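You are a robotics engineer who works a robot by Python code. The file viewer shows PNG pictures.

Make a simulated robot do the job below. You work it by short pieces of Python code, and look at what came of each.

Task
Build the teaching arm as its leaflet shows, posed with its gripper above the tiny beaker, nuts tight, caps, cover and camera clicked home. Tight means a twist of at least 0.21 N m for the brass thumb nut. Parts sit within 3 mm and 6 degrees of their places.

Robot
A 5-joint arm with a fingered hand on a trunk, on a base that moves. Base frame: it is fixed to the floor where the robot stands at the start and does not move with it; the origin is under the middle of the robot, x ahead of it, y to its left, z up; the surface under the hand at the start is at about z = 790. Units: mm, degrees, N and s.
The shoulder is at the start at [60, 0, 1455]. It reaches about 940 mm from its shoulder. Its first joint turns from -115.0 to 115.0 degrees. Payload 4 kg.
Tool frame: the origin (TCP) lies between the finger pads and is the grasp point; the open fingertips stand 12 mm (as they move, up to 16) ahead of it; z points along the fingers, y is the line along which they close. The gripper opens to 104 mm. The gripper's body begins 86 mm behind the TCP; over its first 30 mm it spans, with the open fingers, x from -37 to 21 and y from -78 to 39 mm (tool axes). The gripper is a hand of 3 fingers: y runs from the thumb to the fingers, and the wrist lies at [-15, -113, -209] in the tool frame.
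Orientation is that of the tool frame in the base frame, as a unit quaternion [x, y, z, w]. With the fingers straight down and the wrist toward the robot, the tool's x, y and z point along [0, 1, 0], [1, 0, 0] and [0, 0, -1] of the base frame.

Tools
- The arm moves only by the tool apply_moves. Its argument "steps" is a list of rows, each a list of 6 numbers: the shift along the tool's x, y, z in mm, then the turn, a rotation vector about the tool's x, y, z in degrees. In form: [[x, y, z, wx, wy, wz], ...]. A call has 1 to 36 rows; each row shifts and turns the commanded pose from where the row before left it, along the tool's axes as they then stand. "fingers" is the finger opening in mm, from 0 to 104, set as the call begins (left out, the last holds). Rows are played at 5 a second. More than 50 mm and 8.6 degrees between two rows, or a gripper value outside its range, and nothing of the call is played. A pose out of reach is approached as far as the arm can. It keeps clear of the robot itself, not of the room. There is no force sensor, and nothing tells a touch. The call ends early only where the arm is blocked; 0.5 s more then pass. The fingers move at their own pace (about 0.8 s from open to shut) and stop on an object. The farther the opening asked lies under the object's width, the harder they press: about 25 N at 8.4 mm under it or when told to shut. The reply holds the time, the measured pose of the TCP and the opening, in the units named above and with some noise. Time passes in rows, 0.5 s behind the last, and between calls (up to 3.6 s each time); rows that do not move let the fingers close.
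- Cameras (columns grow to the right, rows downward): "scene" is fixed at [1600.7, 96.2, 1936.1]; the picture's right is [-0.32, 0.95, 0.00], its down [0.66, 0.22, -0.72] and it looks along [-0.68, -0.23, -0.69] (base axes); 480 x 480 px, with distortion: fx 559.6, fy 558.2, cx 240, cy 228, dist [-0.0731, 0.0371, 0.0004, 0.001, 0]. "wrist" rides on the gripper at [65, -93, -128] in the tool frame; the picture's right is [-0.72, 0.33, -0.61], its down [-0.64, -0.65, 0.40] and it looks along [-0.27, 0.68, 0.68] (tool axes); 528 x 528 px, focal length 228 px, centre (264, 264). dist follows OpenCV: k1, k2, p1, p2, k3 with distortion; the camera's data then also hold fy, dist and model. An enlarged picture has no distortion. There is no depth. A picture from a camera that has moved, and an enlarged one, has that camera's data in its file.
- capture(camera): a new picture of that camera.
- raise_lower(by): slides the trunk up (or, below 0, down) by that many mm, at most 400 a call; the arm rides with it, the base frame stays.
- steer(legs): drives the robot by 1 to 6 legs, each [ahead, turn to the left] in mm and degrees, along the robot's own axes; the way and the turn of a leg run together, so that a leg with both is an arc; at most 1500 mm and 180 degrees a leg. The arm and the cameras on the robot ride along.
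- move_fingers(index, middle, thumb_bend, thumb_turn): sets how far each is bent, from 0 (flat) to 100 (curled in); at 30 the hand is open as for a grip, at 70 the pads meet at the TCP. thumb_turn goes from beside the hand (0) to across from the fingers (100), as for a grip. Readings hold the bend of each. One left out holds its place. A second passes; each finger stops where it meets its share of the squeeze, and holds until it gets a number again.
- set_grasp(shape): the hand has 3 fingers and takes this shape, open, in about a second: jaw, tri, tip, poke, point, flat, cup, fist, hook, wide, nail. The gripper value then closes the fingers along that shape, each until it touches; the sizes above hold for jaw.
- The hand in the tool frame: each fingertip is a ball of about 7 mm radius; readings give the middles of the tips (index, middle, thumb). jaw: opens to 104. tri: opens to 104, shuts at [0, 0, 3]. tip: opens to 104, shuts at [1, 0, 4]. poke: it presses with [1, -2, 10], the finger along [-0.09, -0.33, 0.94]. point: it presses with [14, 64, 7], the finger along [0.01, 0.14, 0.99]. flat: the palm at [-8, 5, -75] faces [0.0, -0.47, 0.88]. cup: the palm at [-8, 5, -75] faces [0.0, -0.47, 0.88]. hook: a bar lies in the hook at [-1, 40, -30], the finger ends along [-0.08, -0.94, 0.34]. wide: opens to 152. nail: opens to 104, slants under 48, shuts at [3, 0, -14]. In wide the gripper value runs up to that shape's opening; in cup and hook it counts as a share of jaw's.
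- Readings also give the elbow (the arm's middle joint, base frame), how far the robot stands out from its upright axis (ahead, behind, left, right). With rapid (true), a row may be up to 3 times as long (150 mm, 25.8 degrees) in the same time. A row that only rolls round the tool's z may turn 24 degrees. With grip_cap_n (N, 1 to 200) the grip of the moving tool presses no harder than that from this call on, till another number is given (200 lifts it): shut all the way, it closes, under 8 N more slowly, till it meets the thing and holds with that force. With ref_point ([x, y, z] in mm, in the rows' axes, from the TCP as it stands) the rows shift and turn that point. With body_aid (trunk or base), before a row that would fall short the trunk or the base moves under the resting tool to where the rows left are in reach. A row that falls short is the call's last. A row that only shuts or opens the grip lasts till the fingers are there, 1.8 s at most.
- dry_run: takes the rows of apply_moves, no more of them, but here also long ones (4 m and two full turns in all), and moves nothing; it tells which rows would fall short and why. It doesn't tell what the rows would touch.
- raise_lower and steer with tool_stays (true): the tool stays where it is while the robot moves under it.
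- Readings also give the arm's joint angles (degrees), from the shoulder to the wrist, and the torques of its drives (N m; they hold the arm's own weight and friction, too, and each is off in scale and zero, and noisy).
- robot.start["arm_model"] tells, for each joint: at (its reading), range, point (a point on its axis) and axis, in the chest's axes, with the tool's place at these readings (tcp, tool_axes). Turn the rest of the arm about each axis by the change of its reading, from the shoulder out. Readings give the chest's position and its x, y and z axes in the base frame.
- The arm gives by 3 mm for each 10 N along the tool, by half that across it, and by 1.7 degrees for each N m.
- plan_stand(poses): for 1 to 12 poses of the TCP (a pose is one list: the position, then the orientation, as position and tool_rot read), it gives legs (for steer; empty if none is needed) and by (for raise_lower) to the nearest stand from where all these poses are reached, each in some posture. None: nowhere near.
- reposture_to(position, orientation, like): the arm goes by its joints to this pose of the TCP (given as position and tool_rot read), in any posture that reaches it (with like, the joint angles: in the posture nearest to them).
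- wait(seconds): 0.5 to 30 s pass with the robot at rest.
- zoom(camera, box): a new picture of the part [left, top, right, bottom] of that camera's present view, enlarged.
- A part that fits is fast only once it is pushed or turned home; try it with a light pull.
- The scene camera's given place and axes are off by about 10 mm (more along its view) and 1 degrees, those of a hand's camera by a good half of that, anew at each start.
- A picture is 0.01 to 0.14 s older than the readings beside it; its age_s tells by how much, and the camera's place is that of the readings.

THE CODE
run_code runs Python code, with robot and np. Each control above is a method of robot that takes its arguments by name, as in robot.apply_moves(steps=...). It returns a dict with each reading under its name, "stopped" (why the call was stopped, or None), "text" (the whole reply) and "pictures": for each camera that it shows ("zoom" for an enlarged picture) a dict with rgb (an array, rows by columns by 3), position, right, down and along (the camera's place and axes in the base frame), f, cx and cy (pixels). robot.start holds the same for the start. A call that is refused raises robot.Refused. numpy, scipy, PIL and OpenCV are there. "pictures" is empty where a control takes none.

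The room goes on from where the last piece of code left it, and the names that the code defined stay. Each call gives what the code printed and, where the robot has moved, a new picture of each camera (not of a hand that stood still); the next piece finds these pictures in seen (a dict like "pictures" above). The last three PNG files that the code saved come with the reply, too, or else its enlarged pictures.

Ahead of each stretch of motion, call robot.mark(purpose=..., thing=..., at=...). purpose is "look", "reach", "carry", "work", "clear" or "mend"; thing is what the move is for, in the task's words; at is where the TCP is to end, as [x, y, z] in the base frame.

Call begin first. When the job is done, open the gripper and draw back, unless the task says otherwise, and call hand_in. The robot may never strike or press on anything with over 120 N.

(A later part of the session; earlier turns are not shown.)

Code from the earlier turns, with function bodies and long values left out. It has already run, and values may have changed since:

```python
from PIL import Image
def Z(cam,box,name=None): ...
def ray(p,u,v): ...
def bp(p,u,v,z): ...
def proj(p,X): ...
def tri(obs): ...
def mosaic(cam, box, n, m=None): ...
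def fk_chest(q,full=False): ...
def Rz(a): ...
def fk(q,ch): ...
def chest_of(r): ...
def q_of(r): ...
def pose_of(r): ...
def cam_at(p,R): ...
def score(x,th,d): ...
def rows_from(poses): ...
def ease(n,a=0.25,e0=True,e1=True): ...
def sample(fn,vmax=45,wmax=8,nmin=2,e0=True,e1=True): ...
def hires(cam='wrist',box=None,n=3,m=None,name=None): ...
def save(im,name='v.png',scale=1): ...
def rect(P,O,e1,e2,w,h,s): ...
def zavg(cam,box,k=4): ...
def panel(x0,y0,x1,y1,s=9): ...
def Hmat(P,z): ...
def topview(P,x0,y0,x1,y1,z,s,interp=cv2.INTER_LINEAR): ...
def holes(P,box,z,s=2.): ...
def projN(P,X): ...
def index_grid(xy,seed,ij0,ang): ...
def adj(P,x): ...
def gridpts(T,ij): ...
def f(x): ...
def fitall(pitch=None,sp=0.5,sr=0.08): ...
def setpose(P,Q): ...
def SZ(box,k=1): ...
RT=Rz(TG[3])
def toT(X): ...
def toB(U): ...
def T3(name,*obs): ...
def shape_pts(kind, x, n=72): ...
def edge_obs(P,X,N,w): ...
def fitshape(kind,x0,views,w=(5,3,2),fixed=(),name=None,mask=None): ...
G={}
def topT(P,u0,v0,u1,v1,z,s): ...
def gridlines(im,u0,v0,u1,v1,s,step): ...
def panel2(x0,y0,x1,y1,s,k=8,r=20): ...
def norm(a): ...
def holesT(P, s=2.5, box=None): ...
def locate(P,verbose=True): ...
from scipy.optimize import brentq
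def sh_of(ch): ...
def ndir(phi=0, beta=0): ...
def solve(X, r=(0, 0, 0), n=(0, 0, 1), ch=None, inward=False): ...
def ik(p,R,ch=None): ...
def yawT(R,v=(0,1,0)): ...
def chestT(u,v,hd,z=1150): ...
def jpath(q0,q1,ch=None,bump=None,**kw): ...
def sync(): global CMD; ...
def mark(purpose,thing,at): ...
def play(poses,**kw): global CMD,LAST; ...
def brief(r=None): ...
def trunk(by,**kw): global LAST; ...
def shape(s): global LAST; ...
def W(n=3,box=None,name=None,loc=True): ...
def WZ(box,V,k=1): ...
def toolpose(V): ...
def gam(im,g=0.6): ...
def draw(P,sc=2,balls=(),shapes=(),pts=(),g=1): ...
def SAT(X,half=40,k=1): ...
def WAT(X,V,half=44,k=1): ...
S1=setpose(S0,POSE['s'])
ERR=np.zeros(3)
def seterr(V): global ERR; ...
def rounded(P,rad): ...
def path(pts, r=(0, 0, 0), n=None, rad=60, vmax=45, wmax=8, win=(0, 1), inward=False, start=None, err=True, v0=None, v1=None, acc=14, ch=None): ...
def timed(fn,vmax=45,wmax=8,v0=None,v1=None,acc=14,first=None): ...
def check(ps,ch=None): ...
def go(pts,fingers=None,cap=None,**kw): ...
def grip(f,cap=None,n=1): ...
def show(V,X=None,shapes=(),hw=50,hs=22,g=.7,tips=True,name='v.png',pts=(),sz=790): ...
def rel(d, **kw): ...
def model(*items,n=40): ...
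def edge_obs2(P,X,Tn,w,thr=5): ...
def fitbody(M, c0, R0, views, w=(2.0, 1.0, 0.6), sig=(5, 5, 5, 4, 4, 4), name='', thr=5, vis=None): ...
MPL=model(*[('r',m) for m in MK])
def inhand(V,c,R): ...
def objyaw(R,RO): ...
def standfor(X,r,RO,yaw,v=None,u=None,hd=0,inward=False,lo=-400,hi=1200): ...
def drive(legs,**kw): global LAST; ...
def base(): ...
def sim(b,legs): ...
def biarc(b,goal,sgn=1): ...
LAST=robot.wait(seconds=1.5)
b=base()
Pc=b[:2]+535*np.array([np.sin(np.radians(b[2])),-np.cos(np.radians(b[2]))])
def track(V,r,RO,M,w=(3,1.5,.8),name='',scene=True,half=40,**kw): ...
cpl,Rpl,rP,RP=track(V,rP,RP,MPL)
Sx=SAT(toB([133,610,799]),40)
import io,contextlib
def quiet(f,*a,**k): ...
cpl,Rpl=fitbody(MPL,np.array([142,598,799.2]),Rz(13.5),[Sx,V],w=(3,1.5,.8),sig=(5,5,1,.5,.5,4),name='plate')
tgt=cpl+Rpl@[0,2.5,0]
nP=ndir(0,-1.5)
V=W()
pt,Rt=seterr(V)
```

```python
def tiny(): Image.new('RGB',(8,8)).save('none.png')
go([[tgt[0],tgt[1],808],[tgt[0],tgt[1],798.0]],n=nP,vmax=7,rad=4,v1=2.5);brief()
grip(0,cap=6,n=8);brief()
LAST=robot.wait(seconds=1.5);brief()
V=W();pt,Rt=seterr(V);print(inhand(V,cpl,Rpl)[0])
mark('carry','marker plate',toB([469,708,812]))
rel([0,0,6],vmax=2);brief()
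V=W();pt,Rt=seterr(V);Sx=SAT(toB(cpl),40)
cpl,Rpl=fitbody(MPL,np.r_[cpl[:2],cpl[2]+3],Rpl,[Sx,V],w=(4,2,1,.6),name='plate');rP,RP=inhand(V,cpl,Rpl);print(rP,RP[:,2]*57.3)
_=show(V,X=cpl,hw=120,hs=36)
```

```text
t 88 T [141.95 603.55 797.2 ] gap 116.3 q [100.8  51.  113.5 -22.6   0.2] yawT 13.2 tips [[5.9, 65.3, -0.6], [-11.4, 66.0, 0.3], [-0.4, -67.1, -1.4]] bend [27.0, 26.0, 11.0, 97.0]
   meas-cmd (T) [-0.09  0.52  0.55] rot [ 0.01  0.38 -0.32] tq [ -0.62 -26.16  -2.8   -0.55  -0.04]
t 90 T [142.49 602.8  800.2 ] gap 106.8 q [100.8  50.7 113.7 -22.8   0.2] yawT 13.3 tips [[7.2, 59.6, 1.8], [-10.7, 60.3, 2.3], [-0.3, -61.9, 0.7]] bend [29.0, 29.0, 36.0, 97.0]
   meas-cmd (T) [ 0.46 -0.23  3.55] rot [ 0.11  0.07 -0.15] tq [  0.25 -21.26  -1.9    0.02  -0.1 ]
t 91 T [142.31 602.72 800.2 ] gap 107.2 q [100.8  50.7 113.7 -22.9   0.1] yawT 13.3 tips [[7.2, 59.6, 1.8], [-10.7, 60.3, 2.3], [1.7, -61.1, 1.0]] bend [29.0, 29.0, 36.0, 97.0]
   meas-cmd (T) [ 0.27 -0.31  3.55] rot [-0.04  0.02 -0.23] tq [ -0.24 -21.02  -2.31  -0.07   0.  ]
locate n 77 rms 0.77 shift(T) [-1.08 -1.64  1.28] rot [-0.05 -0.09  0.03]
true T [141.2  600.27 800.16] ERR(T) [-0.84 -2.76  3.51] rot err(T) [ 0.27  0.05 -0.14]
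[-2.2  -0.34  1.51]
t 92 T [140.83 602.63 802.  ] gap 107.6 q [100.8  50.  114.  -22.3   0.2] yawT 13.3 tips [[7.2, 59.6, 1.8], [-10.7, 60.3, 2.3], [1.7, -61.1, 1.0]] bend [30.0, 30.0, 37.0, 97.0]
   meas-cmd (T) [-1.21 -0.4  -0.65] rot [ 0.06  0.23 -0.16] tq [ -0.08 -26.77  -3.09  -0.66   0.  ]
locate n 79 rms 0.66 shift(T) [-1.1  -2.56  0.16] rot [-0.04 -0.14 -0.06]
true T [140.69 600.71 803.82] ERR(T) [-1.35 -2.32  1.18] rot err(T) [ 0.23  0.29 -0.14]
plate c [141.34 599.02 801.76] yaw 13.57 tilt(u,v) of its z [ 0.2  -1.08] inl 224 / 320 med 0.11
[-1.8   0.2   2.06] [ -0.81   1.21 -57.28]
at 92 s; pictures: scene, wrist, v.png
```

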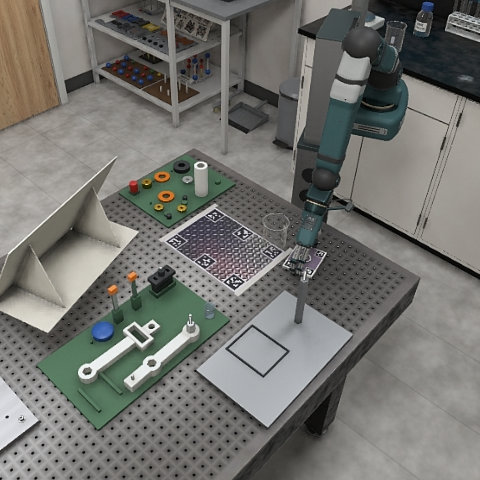

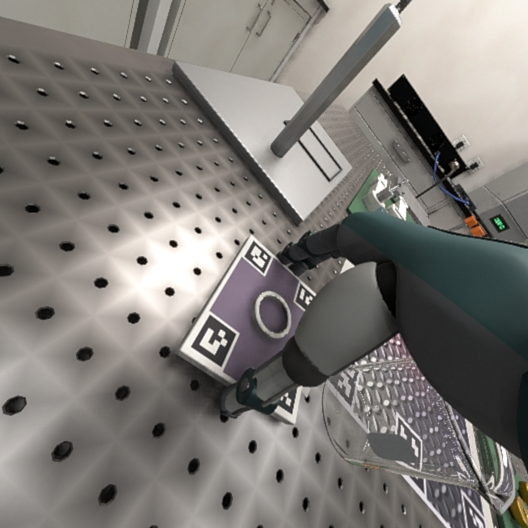

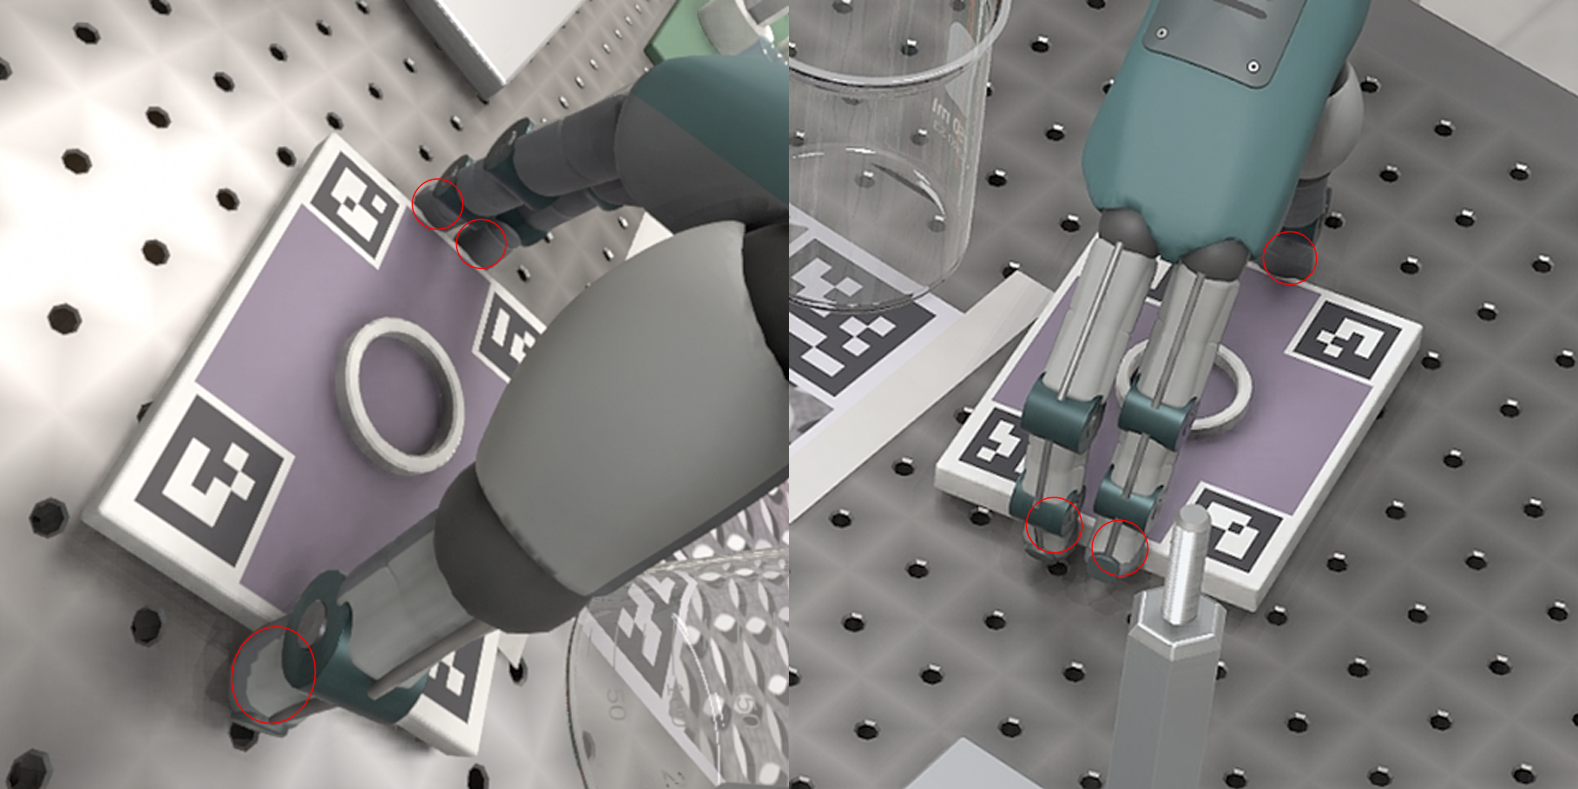

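```python
def span():
    t=np.array(LAST['fingertips']);return t[0,1]-t[2,1]
def held(s0,tol=3):
    if abs(span()-s0)>tol: tiny();raise Exception('grip changed: %.1f -> %.1f'%(s0,span()))
s0=span()
b=base();Pc=b[:2]+535*np.array([np.sin(np.radians(b[2])),-np.cos(np.radians(b[2]))]);print(Pc)
go([[Pc[0]-4,Pc[1],802.5]],r=rP,n=-RP[:,2],vmax=7,acc=2,v0=3,v1=3);brief();held(s0)
drive([[535*np.radians(66),-66]]);brief();held(s0)
V=W();pt,Rt=seterr(V)
cpl,Rpl,rP,RP=track(V,rP,RP,MPL)
_=show(V,X=cpl,hw=120,hs=40,sz=500)
```

```text
[146.   627.39]
t 94 T [141.96 629.48 803.5 ] gap 107.6 q [ 97.9  50.3 112.4 -20.7  -1.2] yawT 17.4 tips [[7.2, 59.6, 1.8], [-10.7, 60.3, 2.3], [1.7, -61.1, 1.0]] bend [30.0, 30.0, 36.0, 97.0]
   meas-cmd (T) [-0.61 -1.9   0.15] rot [ 0.09  0.16 -0.1 ] tq [  0.14 -26.65  -3.46  -0.71   0.  ]
base [-262.9  1004.46   48.99] stopped None
t 98 T [144.25 648.12 804.6 ] gap 97.2 q [ 97.9  50.4 112.2 -20.7  -1.2] yawT -48.0 tips [[6.3, 58.5, 3.9], [-11.1, 58.5, 3.2], [-0.2, -61.5, 1.2]] bend [30.0, 30.0, 35.0, 97.0]
   meas-cmd (T) [0. 0. 0.] rot [0. 0. 0.] tq [ -0.13 -26.66  -3.38  -0.71   0.02]
locate n 62 rms 0.72 shift(T) [-0.58 -0.58  0.22] rot [ 0.06 -0.05 -0.1 ]
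true T [144.42 646.54 804.66] ERR(T) [ 0.18 -1.59  0.06] rot err(T) [-0.08 -0.03  0.08]
 c [142.72 645.23 801.7 ] yaw -47.62 tilt(u,v) of its z [2.18 1.02] inl 214 / 320 med 0.10
   in hand [-2.1  -0.23  2.99] up [  1.63   1.84 -57.25] moved [-0.3  -0.43  0.93]
at 98 s; pictures: scene, wrist, v.png
```

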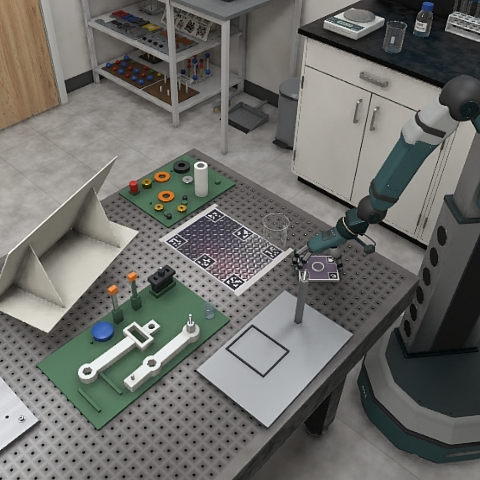

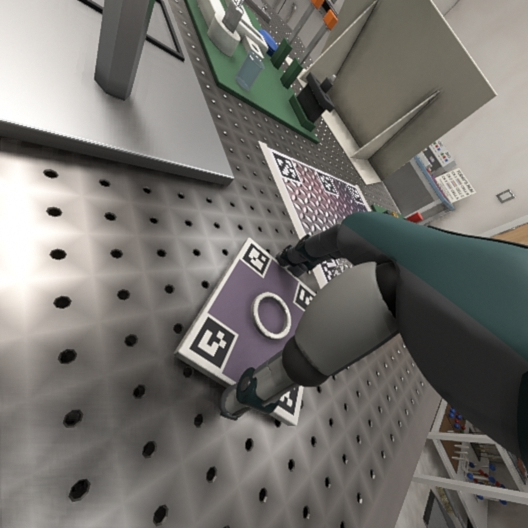

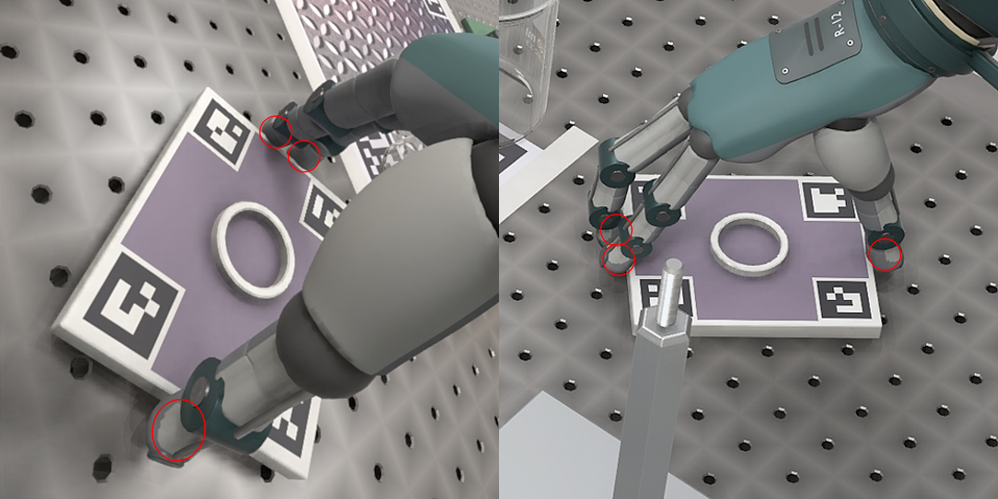

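```python
b=base();FR=np.array([469.15,708.15,812.3])
def f(t):
    g=sim(b,[[525*np.radians(t),-t]]);p,R=solve(toB(FR),rP,-RP[:,2],chestT(*g));return objyaw(R,RP)+88.94
t=brentq(f,50,100);g=sim(b,[[525*np.radians(t),-t]]);print(t,g,ik(*solve(toB(FR),rP,-RP[:,2],chestT(*g)),chestT(*g)))
drive([[525*np.radians(t+0.8),-(t+0.8)]]);brief()
V=W(name='v7');pt,Rt=seterr(V)
cpl,Rpl,rP,RP=track(V,rP,RP,MPL)
p,R=solve(toB(FR)-ERR,rP,-RP[:,2]);print('yaw at frame',objyaw(R,RP))
_=show(V,X=cpl,hw=120,hs=40,sz=500)
```

```text
77.35921419072383 [ 382.71 1121.95  -28.37] [ 58.84  42.12 142.19 -43.18   2.6 ]
base [ 388.03 1127.3   -27.81] stopped None
t 103 T [138.49 649.34 803.5 ] gap 97.2 q [ 97.9  50.3 112.3 -20.7  -1.2] yawT -124.7 tips [[6.3, 58.5, 3.9], [-11.1, 58.5, 3.2], [-0.2, -61.5, 1.2]] bend [30.0, 30.0, 35.0, 97.0]
   meas-cmd (T) [0. 0. 0.] rot [0. 0. 0.] tq [ -0.61 -26.23  -3.15  -0.68  -0.01]
locate n 65 rms 0.65 shift(T) [ 1.2  -1.25  0.6 ] rot [-0.    0.01  0.01]
true T [139.12 646.67 804.78] ERR(T) [ 0.63 -2.66  1.28] rot err(T) [-0.06 -0.01  0.1 ]
 c [137.57 647.84 802.02] yaw -124.34 tilt(u,v) of its z [ 1.48 -2.15] inl 218 / 320 med 0.11
   in hand [-1.9  -0.14  2.78] up [  1.75   2.03 -57.24] moved [ 0.2   0.1  -0.21]
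yaw at frame -90.43431847357944
at 103 s; pictures: scene, wrist, v.png
```

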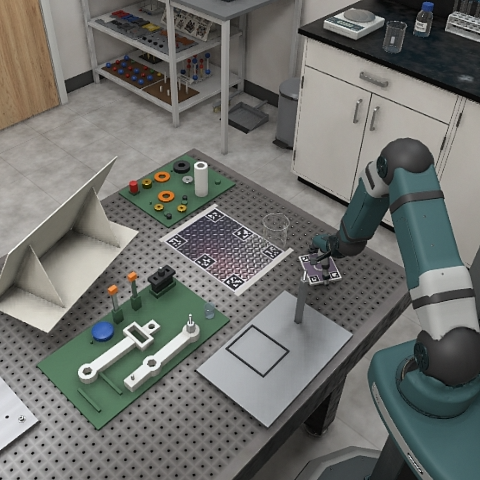

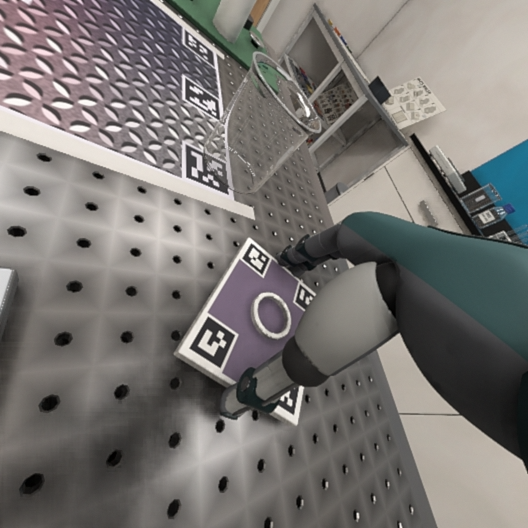

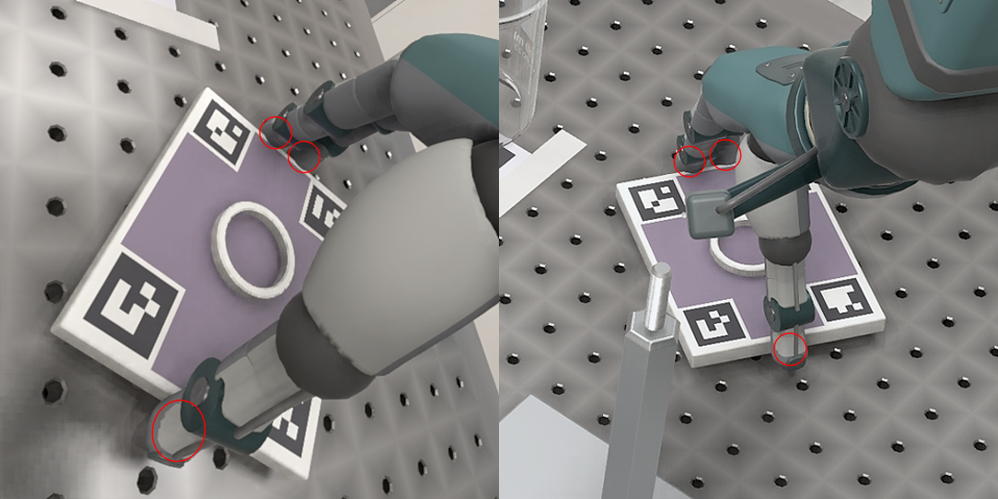

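```python
HS=np.array([[-3,38,-78,25],[-8,10,-100,28],[-12,-25,-122,31],[0,-45,-72,21],[-15,-58,-138,35],[-15,-85,-170,37],[-15,-113,-209,43],[68,-99,-134,19],[45,-92,-148,12],[22,-85,-160,12]],float)
def spheres(p,R,ch=None,tips=None):
    ch=ch or chest_of(LAST);tips=np.array(tips if tips is not None else LAST['fingertips'],float)
    L=[np.r_[t,9] for t in tips]
    for t,k in zip(tips,([8,42,-75],[-13,42,-75],[0,-48,-60])):
        for a in (0.3,0.6): L.append(np.r_[t+(np.array(k)-t)*a+[0,6*np.sign(k[1]),0],11])
    S=np.vstack([HS,L]);C=p+S[:,:3]@R.T;rad=list(S[:,3]);q=ik(p,R,ch)
    if not np.isnan(q).any():
        pts=[ch[0]+ch[1]@x for x in fk_chest(q,True)[2]]
        fa=[pts[3]+(pts[2]-pts[3])*a for a in np.linspace(0.1,1,10)];ua=[pts[2]+(pts[1]-pts[2])*a for a in np.linspace(0.15,1,6)]
        C=np.vstack([C,fa,ua]);rad+=list(np.linspace(40,52,10))+[55]*6
    return toT(C),np.array(rad)
OBST={'post':(330.2,722,802,960,11.5),'stud':(330.2,722,802,991,4),'bigbeaker':(143,488,789,881,39),'tiny':(468,544,797,833,16),'elbowpost':(547,557,797,880,11),'fingA':(581.5,391,797,922,11),'fingB':(641,391,797,922,11),'servo':(492,391,797,880,10),'servoL':(470,391,797,853,20),'servoR':(514,391,797,853,20),'tube':(132.8,173.5,797,907,21),'camera':(281.5,19,797,838,13),
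 'stand1':(392,140,789,1050,10),'stand2':(450,157,789,1050,10),'stand3':(510,175,789,1050,10),'stand4':(570,192,789,1050,10),'stand5':(630,210,789,1050,10),'stand6':(690,228,789,1050,10),'stand7':(750,246,789,1050,10),'stand8':(410,70,789,920,10),'stand9':(435,-5,789,800,10)}
def clear(ps,skip=(),extra=None,ch=None,tips=None,lim=40):
    best={}
    for i,(p,R) in enumerate(ps):
        C,rad=spheres(p+ERR,R,ch,tips)
        if extra is not None:
            e=np.array(extra,float);C=np.vstack([C,toT(p+ERR+e[:,:3]@R.T)]);rad=np.r_[rad,e[:,3]]
        for k,(u,v,z0,z1,r) in OBST.items():
            if k in skip: continue
            dr=np.hypot(C[:,0]-u,C[:,1]-v)-r;dz=np.maximum(C[:,2]-z1,z0-C[:,2])
            d=np.hypot(np.maximum(dr,0),np.maximum(dz,0))+np.minimum(np.maximum(dr,dz),0)-rad;j=d.argmin()
            if k not in best or d[j]<best[k][0]: best[k]=(round(float(d[j])),i,int(j))
    print('clear',{k:v for k,v in best.items() if v[0]<lim});return min(v[0] for v in best.values())
ex=[[a*42-2,b*52,8,5] for a in(-1,0,1) for b in (-1,0,1)]
nF=-RP[:,2]+np.array([0.02,0,0]);nF/=np.linalg.norm(nF)
p,R=solve(toB(FR)-ERR,rP,nF);print('yaw at frame',objyaw(R,RP))
ps=path([[205,615,815],[285,568,848],[375,570,850],[455,650,842],[FR[0],FR[1],836],[FR[0],FR[1],826]],r=rP,n=nF,rad=60,vmax=18,acc=2,v0=3,v1=3);check(ps);clear(ps,extra=ex)
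tiny()
```

```text
yaw at frame -88.85170820349748
rows 34 q range [ 60.65  37.5  112.32 -41.36  -1.22] [ 97.95  50.38 142.88 -16.97   0.96] ok
clear {'post': (22, 9, 7), 'stud': (26, 13, 6), 'bigbeaker': (31, 8, 13), 'tiny': (5, 23, 43)}
at 103 s; pictures: none.png
```

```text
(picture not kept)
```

```python
ps=path([[205,612,815],[280,568,850],[350,575,853],[445,655,846],[FR[0],FR[1],836],[FR[0],FR[1],826]],r=rP,n=nF,rad=60,vmax=18,acc=2,v0=3,v1=3);check(ps)
if clear(ps,extra=ex)>12:
    play(ps);brief()
    V=W(name='v8');pt,Rt=seterr(V)
    cpl,Rpl,rP,RP=track(V,rP,RP,MPL)
    _=show(V,X=cpl,hw=130,hs=40,shapes=[('r',G['framei'])])
else: tiny()
```

```text
rows 33 q range [ 60.65  37.03 112.32 -41.36  -1.22] [ 97.95  50.38 142.88 -16.55   0.96] ok
clear {'post': (24, 8, 7), 'stud': (23, 18, 5), 'bigbeaker': (29, 10, 15), 'tiny': (16, 22, 43)}
t 110 T [471.04 709.74 827.2 ] gap 97.1 q [ 60.6  39.5 142.7 -40.9   1.1] yawT -89.1 tips [[6.1, 58.1, 2.9], [-11.1, 58.5, 3.2], [1.0, -60.8, 1.3]] bend [30.0, 30.0, 35.0, 97.0]
   meas-cmd (T) [ 0.65 -1.07 -0.32] rot [ 0.3  -0.08  0.02] tq [  0.13 -20.21  -1.24  -0.73   0.  ]
locate n 30 rms 0.39 shift(T) [-0.53 -1.42  0.59] rot [-0.07 -0.09  0.09]
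true T [469.52 709.22 828.85] ERR(T) [-0.87 -1.58  1.33] rot err(T) [ 0.24 -0.19 -0.01]
 c [467.43 708.83 825.36] yaw -88.79 tilt(u,v) of its z [2.43 0.08] inl 231 / 320 med 0.07
   in hand [-2.14  0.25  3.48] up [  3.22   1.75 -57.19] moved [-0.24  0.39  0.7 ]
at 110 s; pictures: scene, wrist, v.png
```

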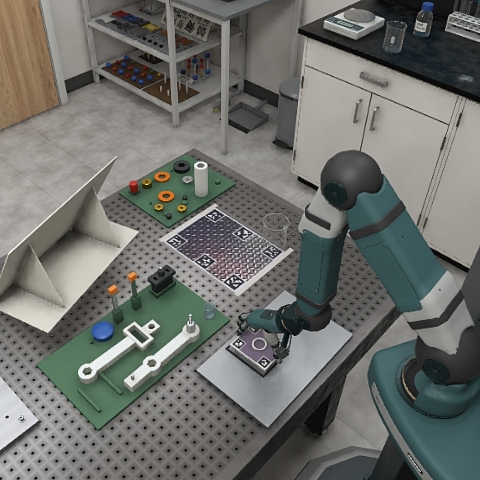

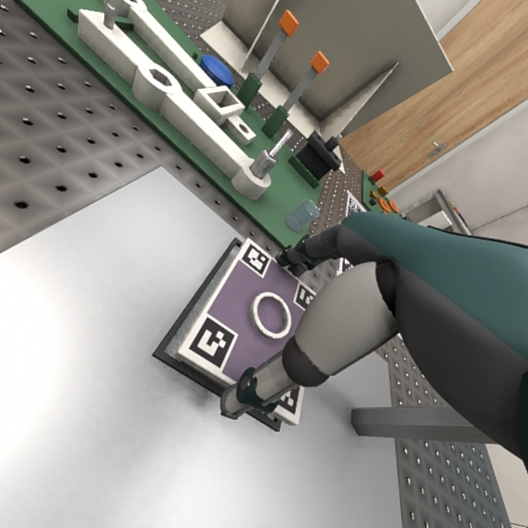

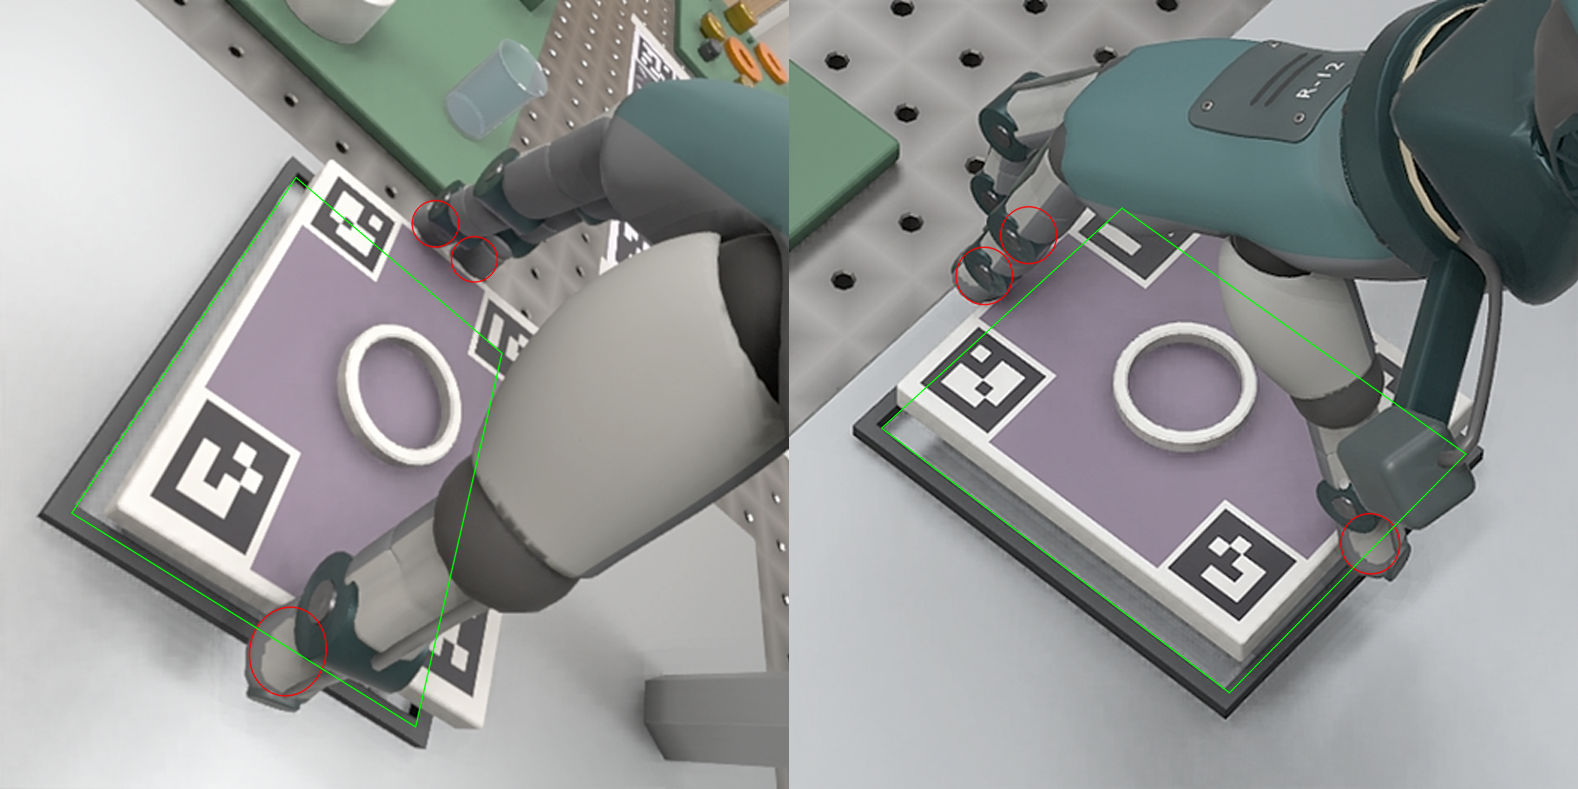

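```python
d=np.array([469.5,708.15,0])-[cpl[0],cpl[1],0]
rel([d+[0,0,-3],d+[0,0,-9.5]],r=rP,vmax=4,rad=2,v0=3,v1=2);brief()
V=W();pt,Rt=seterr(V)
cpl,Rpl,rP,RP=track(V,rP,RP,MPL)
_=show(V,X=cpl,hw=130,hs=40,tips=False)
```

```text
t 111 T [472.3  710.61 818.2 ] gap 97.1 q [ 60.3  41.5 142.  -42.2   0.9] yawT -88.8 tips [[5.7, 58.8, 2.6], [-10.9, 60.6, 3.9], [1.0, -60.8, 1.3]] bend [30.0, 30.0, 35.0, 97.0]
   meas-cmd (T) [-0.16  0.47  0.18] rot [0.38 0.06 0.07] tq [ -0.14 -19.57  -1.1   -0.56  -0.12]
locate n 30 rms 0.41 shift(T) [-1.18 -1.88  1.51] rot [ 0.08 -0.15 -0.03]
true T [471.11 708.97 819.69] ERR(T) [-1.35 -1.16  1.67] rot err(T) [ 0.35 -0.09  0.19]
 c [469.3  708.89 816.55] yaw -88.36 tilt(u,v) of its z [ 0.01 -0.44] inl 209 / 320 med 0.10
   in hand [-1.85 -0.06  3.12] up [  0.7    2.11 -57.26] moved [ 0.29 -0.31 -0.36]
at 111 s; pictures: scene, wrist, v.png
```

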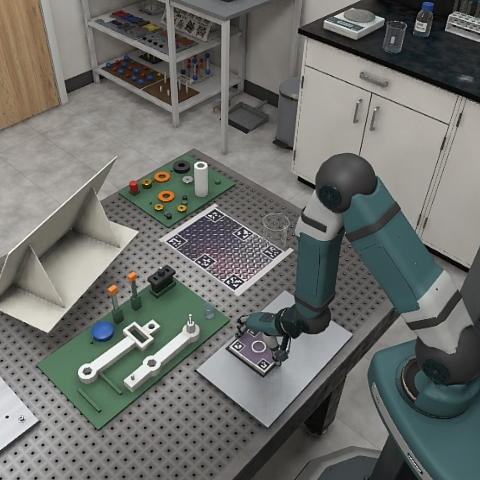

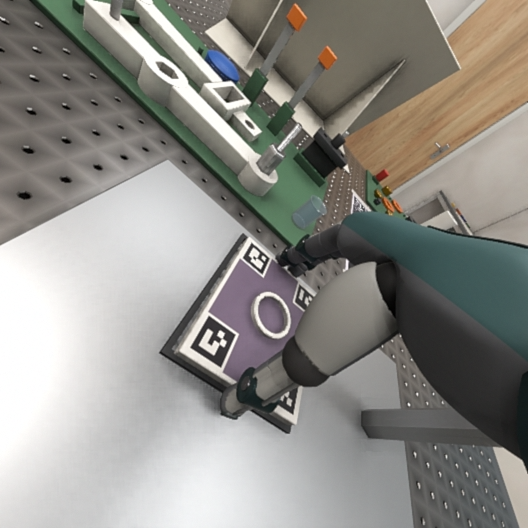

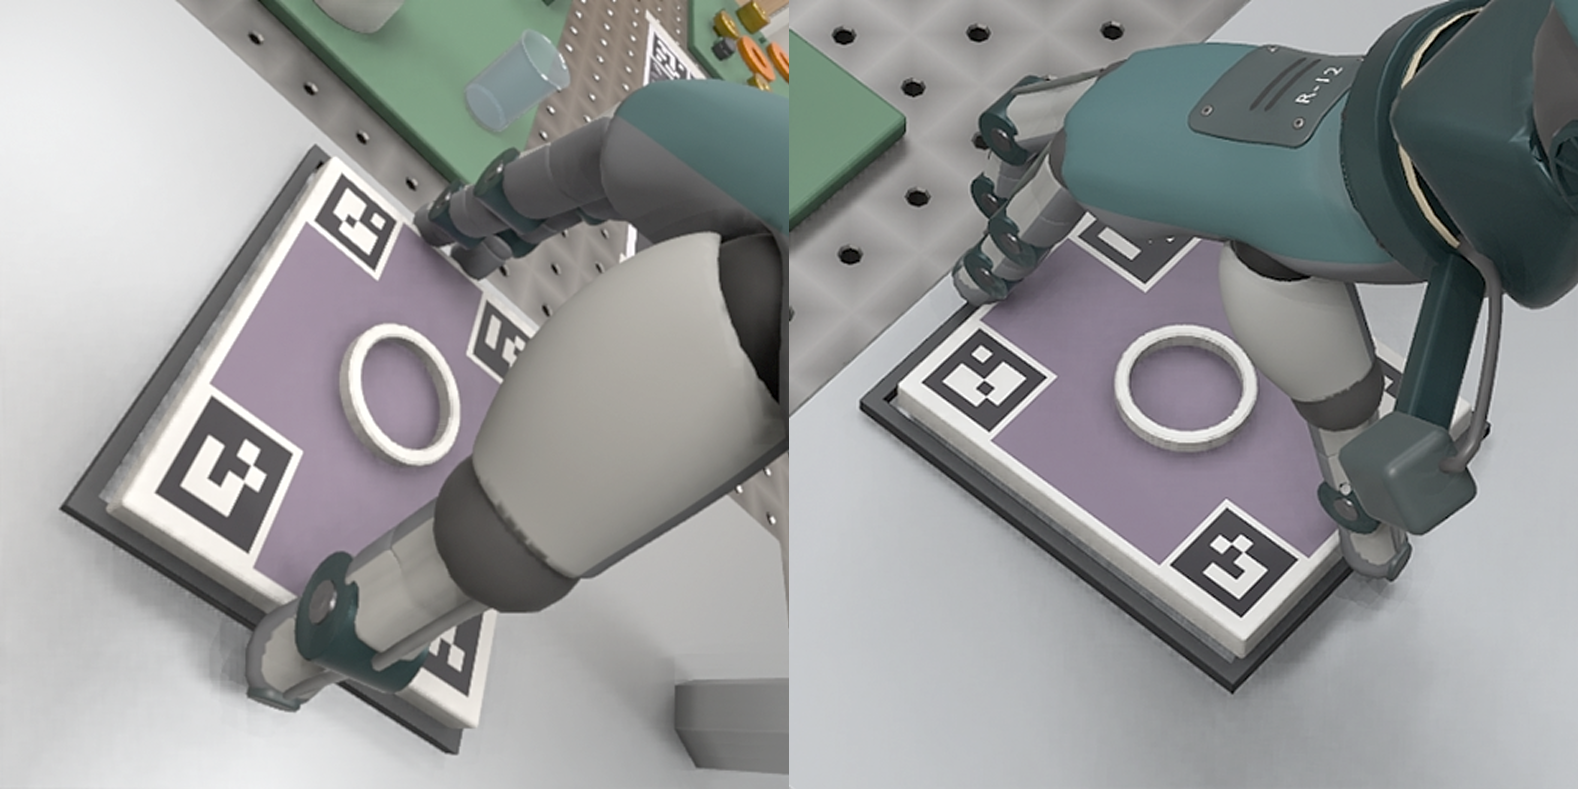

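```python
rel([[-0.2,-1.0,0],[-0.2,-1.0,-2.8]],r=rP,vmax=1.5,rad=0.3,v0=1.5,v1=1.5);brief()
V=W();pt,Rt=seterr(V)
cpl,Rpl,rP,RP=track(V,rP,RP,MPL)
_=show(V,X=cpl,hw=130,hs=40,tips=False,sz=600)
```

```text
t 112 T [471.41 710.66 817.6 ] gap 97.1 q [ 60.3  41.9 141.6 -42.3   0.9] yawT -88.8 tips [[5.7, 58.8, 2.6], [-10.9, 60.6, 3.9], [1.3, -60.3, 0.7]] bend [30.0, 30.0, 35.0, 97.0]
   meas-cmd (T) [-0.85  1.53  2.38] rot [0.27 0.04 0.12] tq [  0.33 -19.39  -0.8   -0.53  -0.05]
locate n 29 rms 0.36 shift(T) [-2.37 -0.84  1.37] rot [-0.04 -0.11 -0.01]
true T [471.1  707.64 817.78] ERR(T) [-1.15 -1.5   2.56] rot err(T) [ 0.33 -0.1   0.17]
 c [469.31 707.33 814.03] yaw -88.69 tilt(u,v) of its z [-0.75 -0.31] inl 235 / 320 med 0.09
   in hand [-1.84  0.16  3.73] up [ -0.04   1.99 -57.28] moved [0.01 0.22 0.61]
at 112 s; pictures: scene, wrist, v.png
```

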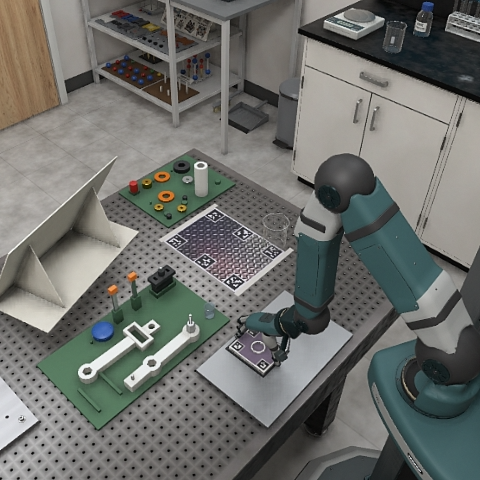

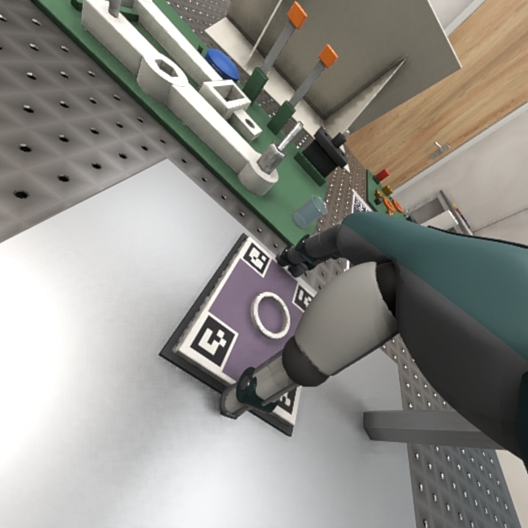

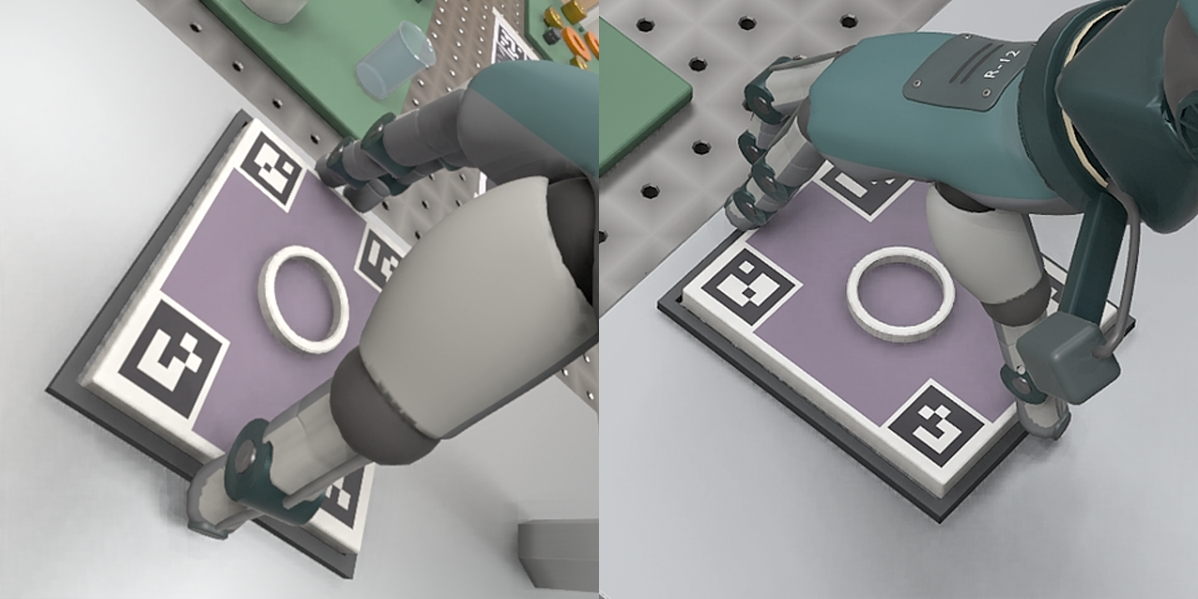

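```python
mark('clear','marker plate',toB([470,708,860]))
grip(120,n=1);rel([[0,0,20],[0,-25,52]],vmax=22,rad=20);brief()
shape('jaw');brief()
V=W(name='v9');pt,Rt=seterr(V)
Sx=SAT(toB([469,708,812]),40)
cpl,Rpl=fitbody(MPL,np.array([469.2,708,812.3]),Rz(-88.8),[Sx,V],w=(2,1,.6),name='plate')
Sb=SAT(toB([468,544,815]),14,3);Wb=WAT(toB([468,544,815]),V,25,3)
G['btop']=fitshape('c',[468.5,544,831,14.3],[Sb,Wb],w=(14,8,4,3),name='beaker rim')
G['bbot']=fitshape('c',[*G['btop'][:2],797.5,12.5],[Sb,Wb],w=(6,4,3),name='beaker foot')
sh=[('c',G['btop']),('c',G['bbot'])]
save(np.hstack([draw(Wb,1.3,shapes=sh)[:680,:680],draw(Sb,1.43,shapes=sh)[:680,:680]]))
```

```text
t 115 T [471.61 682.74 868.3 ] gap 118.7 q [ 60.5  31.9 140.3 -31.2   0.8] yawT -88.8 tips [[5.9, 66.9, -1.5], [-11.1, 66.9, -1.1], [-0.4, -68.6, -4.2]] bend [26.0, 26.0, 6.0, 98.0]
   meas-cmd (T) [-0.65 -1.39  1.08] rot [0.14 0.12 0.23] tq [ -0.27 -19.98  -2.01  -0.58   0.05]
t 116 T [472.52 683.9  867.7 ] gap 97.3 q [ 60.4  31.8 140.4 -31.    0.8] yawT -88.8 tips [[6.2, 56.7, 3.2], [-11.2, 59.9, 3.9], [-0.2, -60.6, 1.1]] bend [31.0, 30.0, 36.0, 97.0]
   meas-cmd (T) [ 0.26 -0.23  0.48] rot [0.14 0.12 0.23] tq [ -0.55 -18.91  -2.43  -0.67  -0.01]
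locate n 39 rms 0.39 shift(T) [-0.72 -0.06  1.02] rot [-0.02 -0.07  0.02]
true T [471.29 681.98 868.94] ERR(T) [-0.97 -2.15  1.72] rot err(T) [ 0.09 -0.04  0.19]
plate c [469.52 707.83 812.95] yaw -88.99 tilt(u,v) of its z [ 0.01 -0.13] inl 294 / 320 med 0.10
beaker rim [469.72 543.98 833.31  14.13] n 131 med 0.25
beaker foot [467.77 542.26 795.52  12.23] n 85 med 0.94
at 121 s; pictures: scene, wrist, v.png
```

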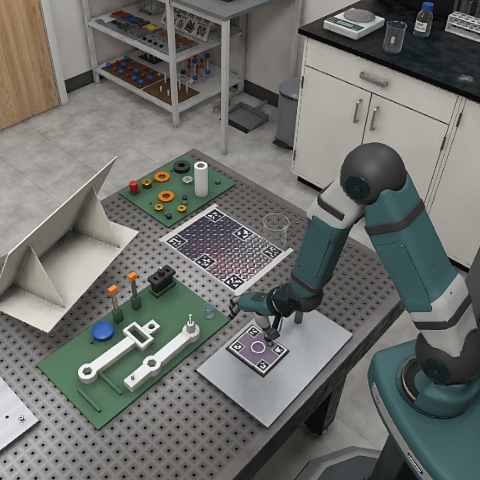

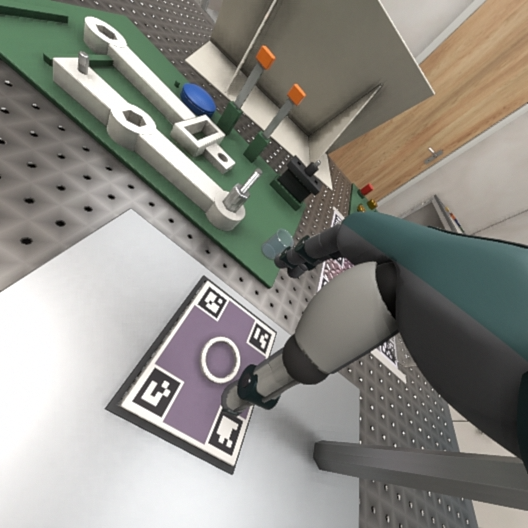

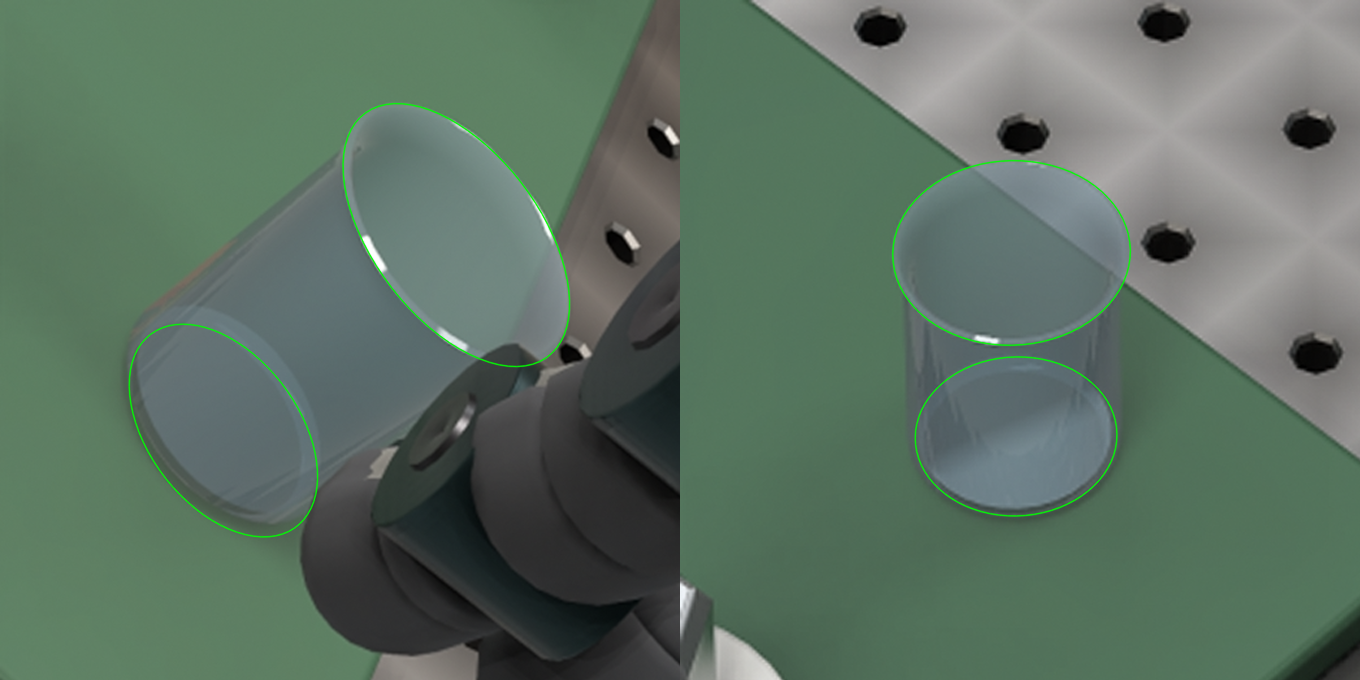

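```python
BK=np.array([469.7,544,818]);rJ=(-2.2,0,7)
mark('reach','tiny beaker',toB(BK))
ps=path([[BK[0],BK[1],862],BK],r=rJ,n=(0,0,1),rad=25,vmax=30,v1=4);check(ps);clear(ps,skip=('tiny',))
play(ps,fingers=44);brief()
V=W();pt,Rt=seterr(V)
for t in LAST['fingertips']: print(toT(pt+Rt@np.array(t))-BK)
_=show(V,X=BK+[0,0,10],hw=60,hs=22,shapes=[('c',G['btop'])],sz=650)
```

```text
rows 9 q range [ 60.52  31.98 110.76 -31.5    0.  ] [ 60.85  48.07 140.48 -13.7    0.97] ok
clear {}
t 124 T [473.3  546.85 824.1 ] gap 44.0 q [ 60.8  47.9 110.9 -15.7   0.2] yawT -88.6 tips [[6.4, 29.3, 4.3], [-11.2, 29.2, 4.3], [-0.1, -29.9, 3.5]] bend [53.0, 53.0, 53.0, 100.0]
   meas-cmd (T) [0.44 0.64 0.82] rot [-0.09 -0.14 -0.08] tq [ -0.45 -25.9   -3.32  -0.63   0.06]
locate n 30 rms 0.60 shift(T) [-0.86  0.17  0.31] rot [-0.03 -0.02  0.01]
true T [472.03 544.89 825.24] ERR(T) [-0.83 -1.32  1.96] rot err(T) [-0.01 -0.17 -0.11]
[  9.44 -28.25   2.97]
[ -8.16 -28.57   2.92]
[ 1.54 30.78  3.74]
at 124 s; pictures: scene, wrist, v.png
```

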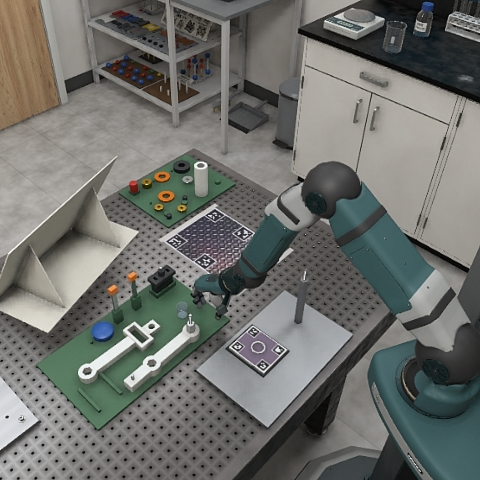

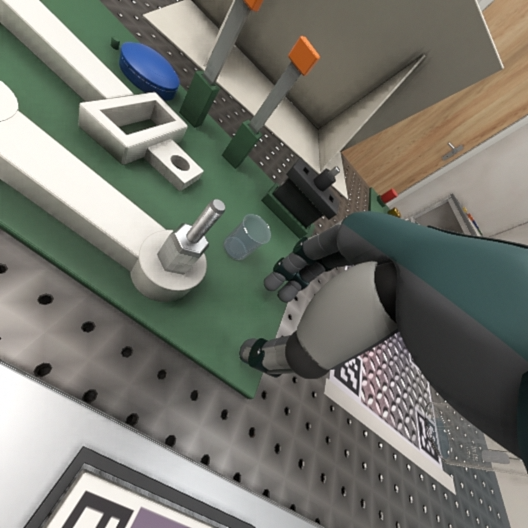

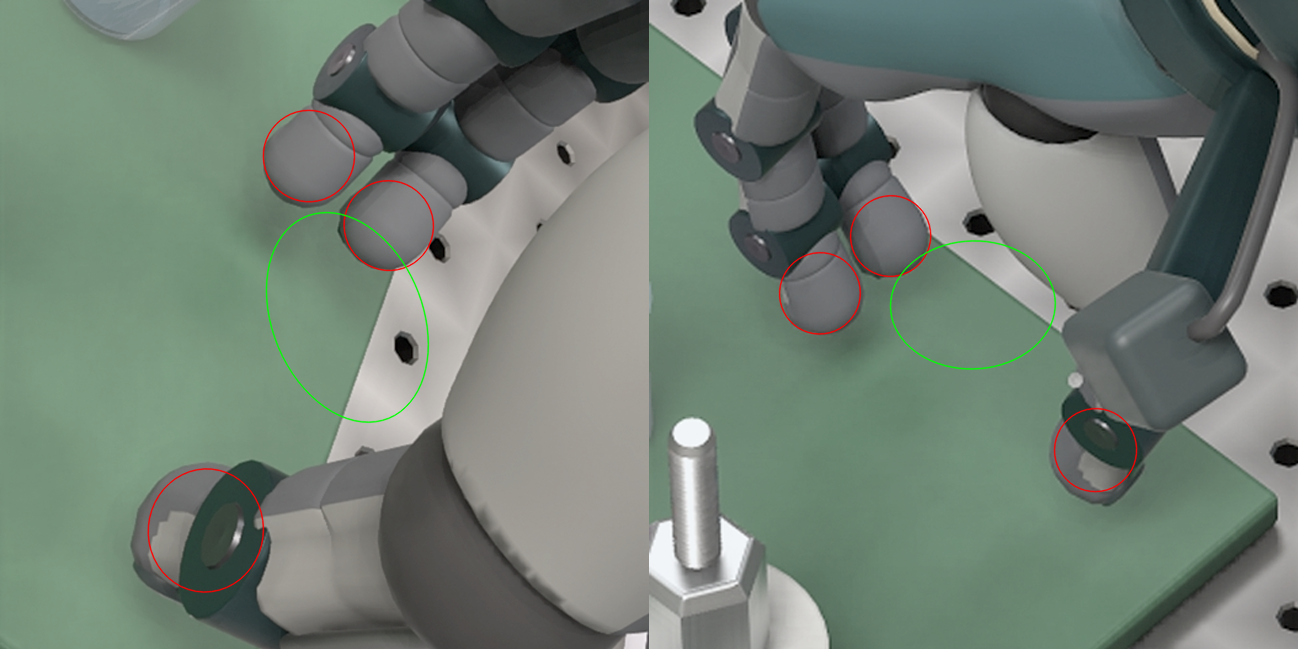

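```python
for p,R in ps: print(toT(p+ERR),ik(p,R))
X,e=tri([(V,254*3,229*3),(S1,183,306)]);print(toT(X),e)
Sb=SAT(X,16,3);Wb=WAT(X,V,30,3)
G['btop']=fitshape('c',[*toT(X)[:2],833.3,14.1],[Sb,Wb],w=(25,14,8,4,3),name='beaker rim')
sh=[('c',G['btop']),('c',[*G['btop'][:2],797,13])]
save(np.hstack([draw(Wb,1.0,shapes=sh)[:525,:525],draw(Sb,1.1,shapes=sh)[:525,:525]]))
print(LAST['text'])
```

```text
[471.43 682.81 869.18] [ 60.5   31.97 140.48 -31.5    0.98]
[471.47 673.53 869.19] [ 60.53  32.42 138.78 -30.14   0.93]
[471.55 654.81 869.2 ] [ 60.59  33.43 135.29 -27.43   0.83]
[471.67 625.79 869.21] [ 60.67  35.22 129.73 -23.32   0.67]
[471.8  596.74 869.22] [ 60.74  37.27 123.96 -19.26   0.5 ]
[471.92 567.69 869.13] [ 60.8   39.58 117.96 -15.23   0.34]
[472.02 546.18 853.98] [ 60.84  43.65 112.7  -13.71   0.18]
[472.03 544.9  837.51] [ 60.83  46.21 111.52 -14.9    0.08]
[472.03 544.89 829.7 ] [ 60.83  47.39 111.05 -15.5    0.03]
[472.03 544.89 825.24] [ 60.83  48.06 110.77 -15.84   0.01]
[518.22 498.82 836.66] [1.86, 1.86]
beaker rim [516.86 493.36 833.25  14.12] n 142 med 0.25
clock: 124.1
position: [749.3, -239.7, 824.1]
tool_rot: [0.982, -0.191, 0.001, 0.001]
finger_gap: 44.0
shape: jaw
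bend: [53.0, 53.0, 53.0, 100.0]
fingertips: [[6.4, 29.3, 4.3], [-11.2, 29.2, 4.3], [-0.1, -29.9, 3.5]]
joint angles: [60.8, 47.9, 0.0, 110.9, 0.0, -15.7, 0.2]
joint torques: [-0.45, -25.9, -0.38, -3.32, 0.04, -0.63, 0.06]
elbow: [838.9, 21.9, 1348.5]
joints allow a turn about the tool's z of: [0.0, 0.0]
trunk travel left (down, up): [-664.0, 326.0]
robot x, y, heading: [901.5, 326.9, -51.2]
stands out: [384.0, 286.0, 326.0, 542.0]
chest position: [903.6, 326.0, 1150.6]
chest axes: [[0.6281, -0.7782, 0.0], [0.7782, 0.6281, 0.0002], [-0.0001, -0.0001, 1.0]]
at 124 s; pictures: v.png
```

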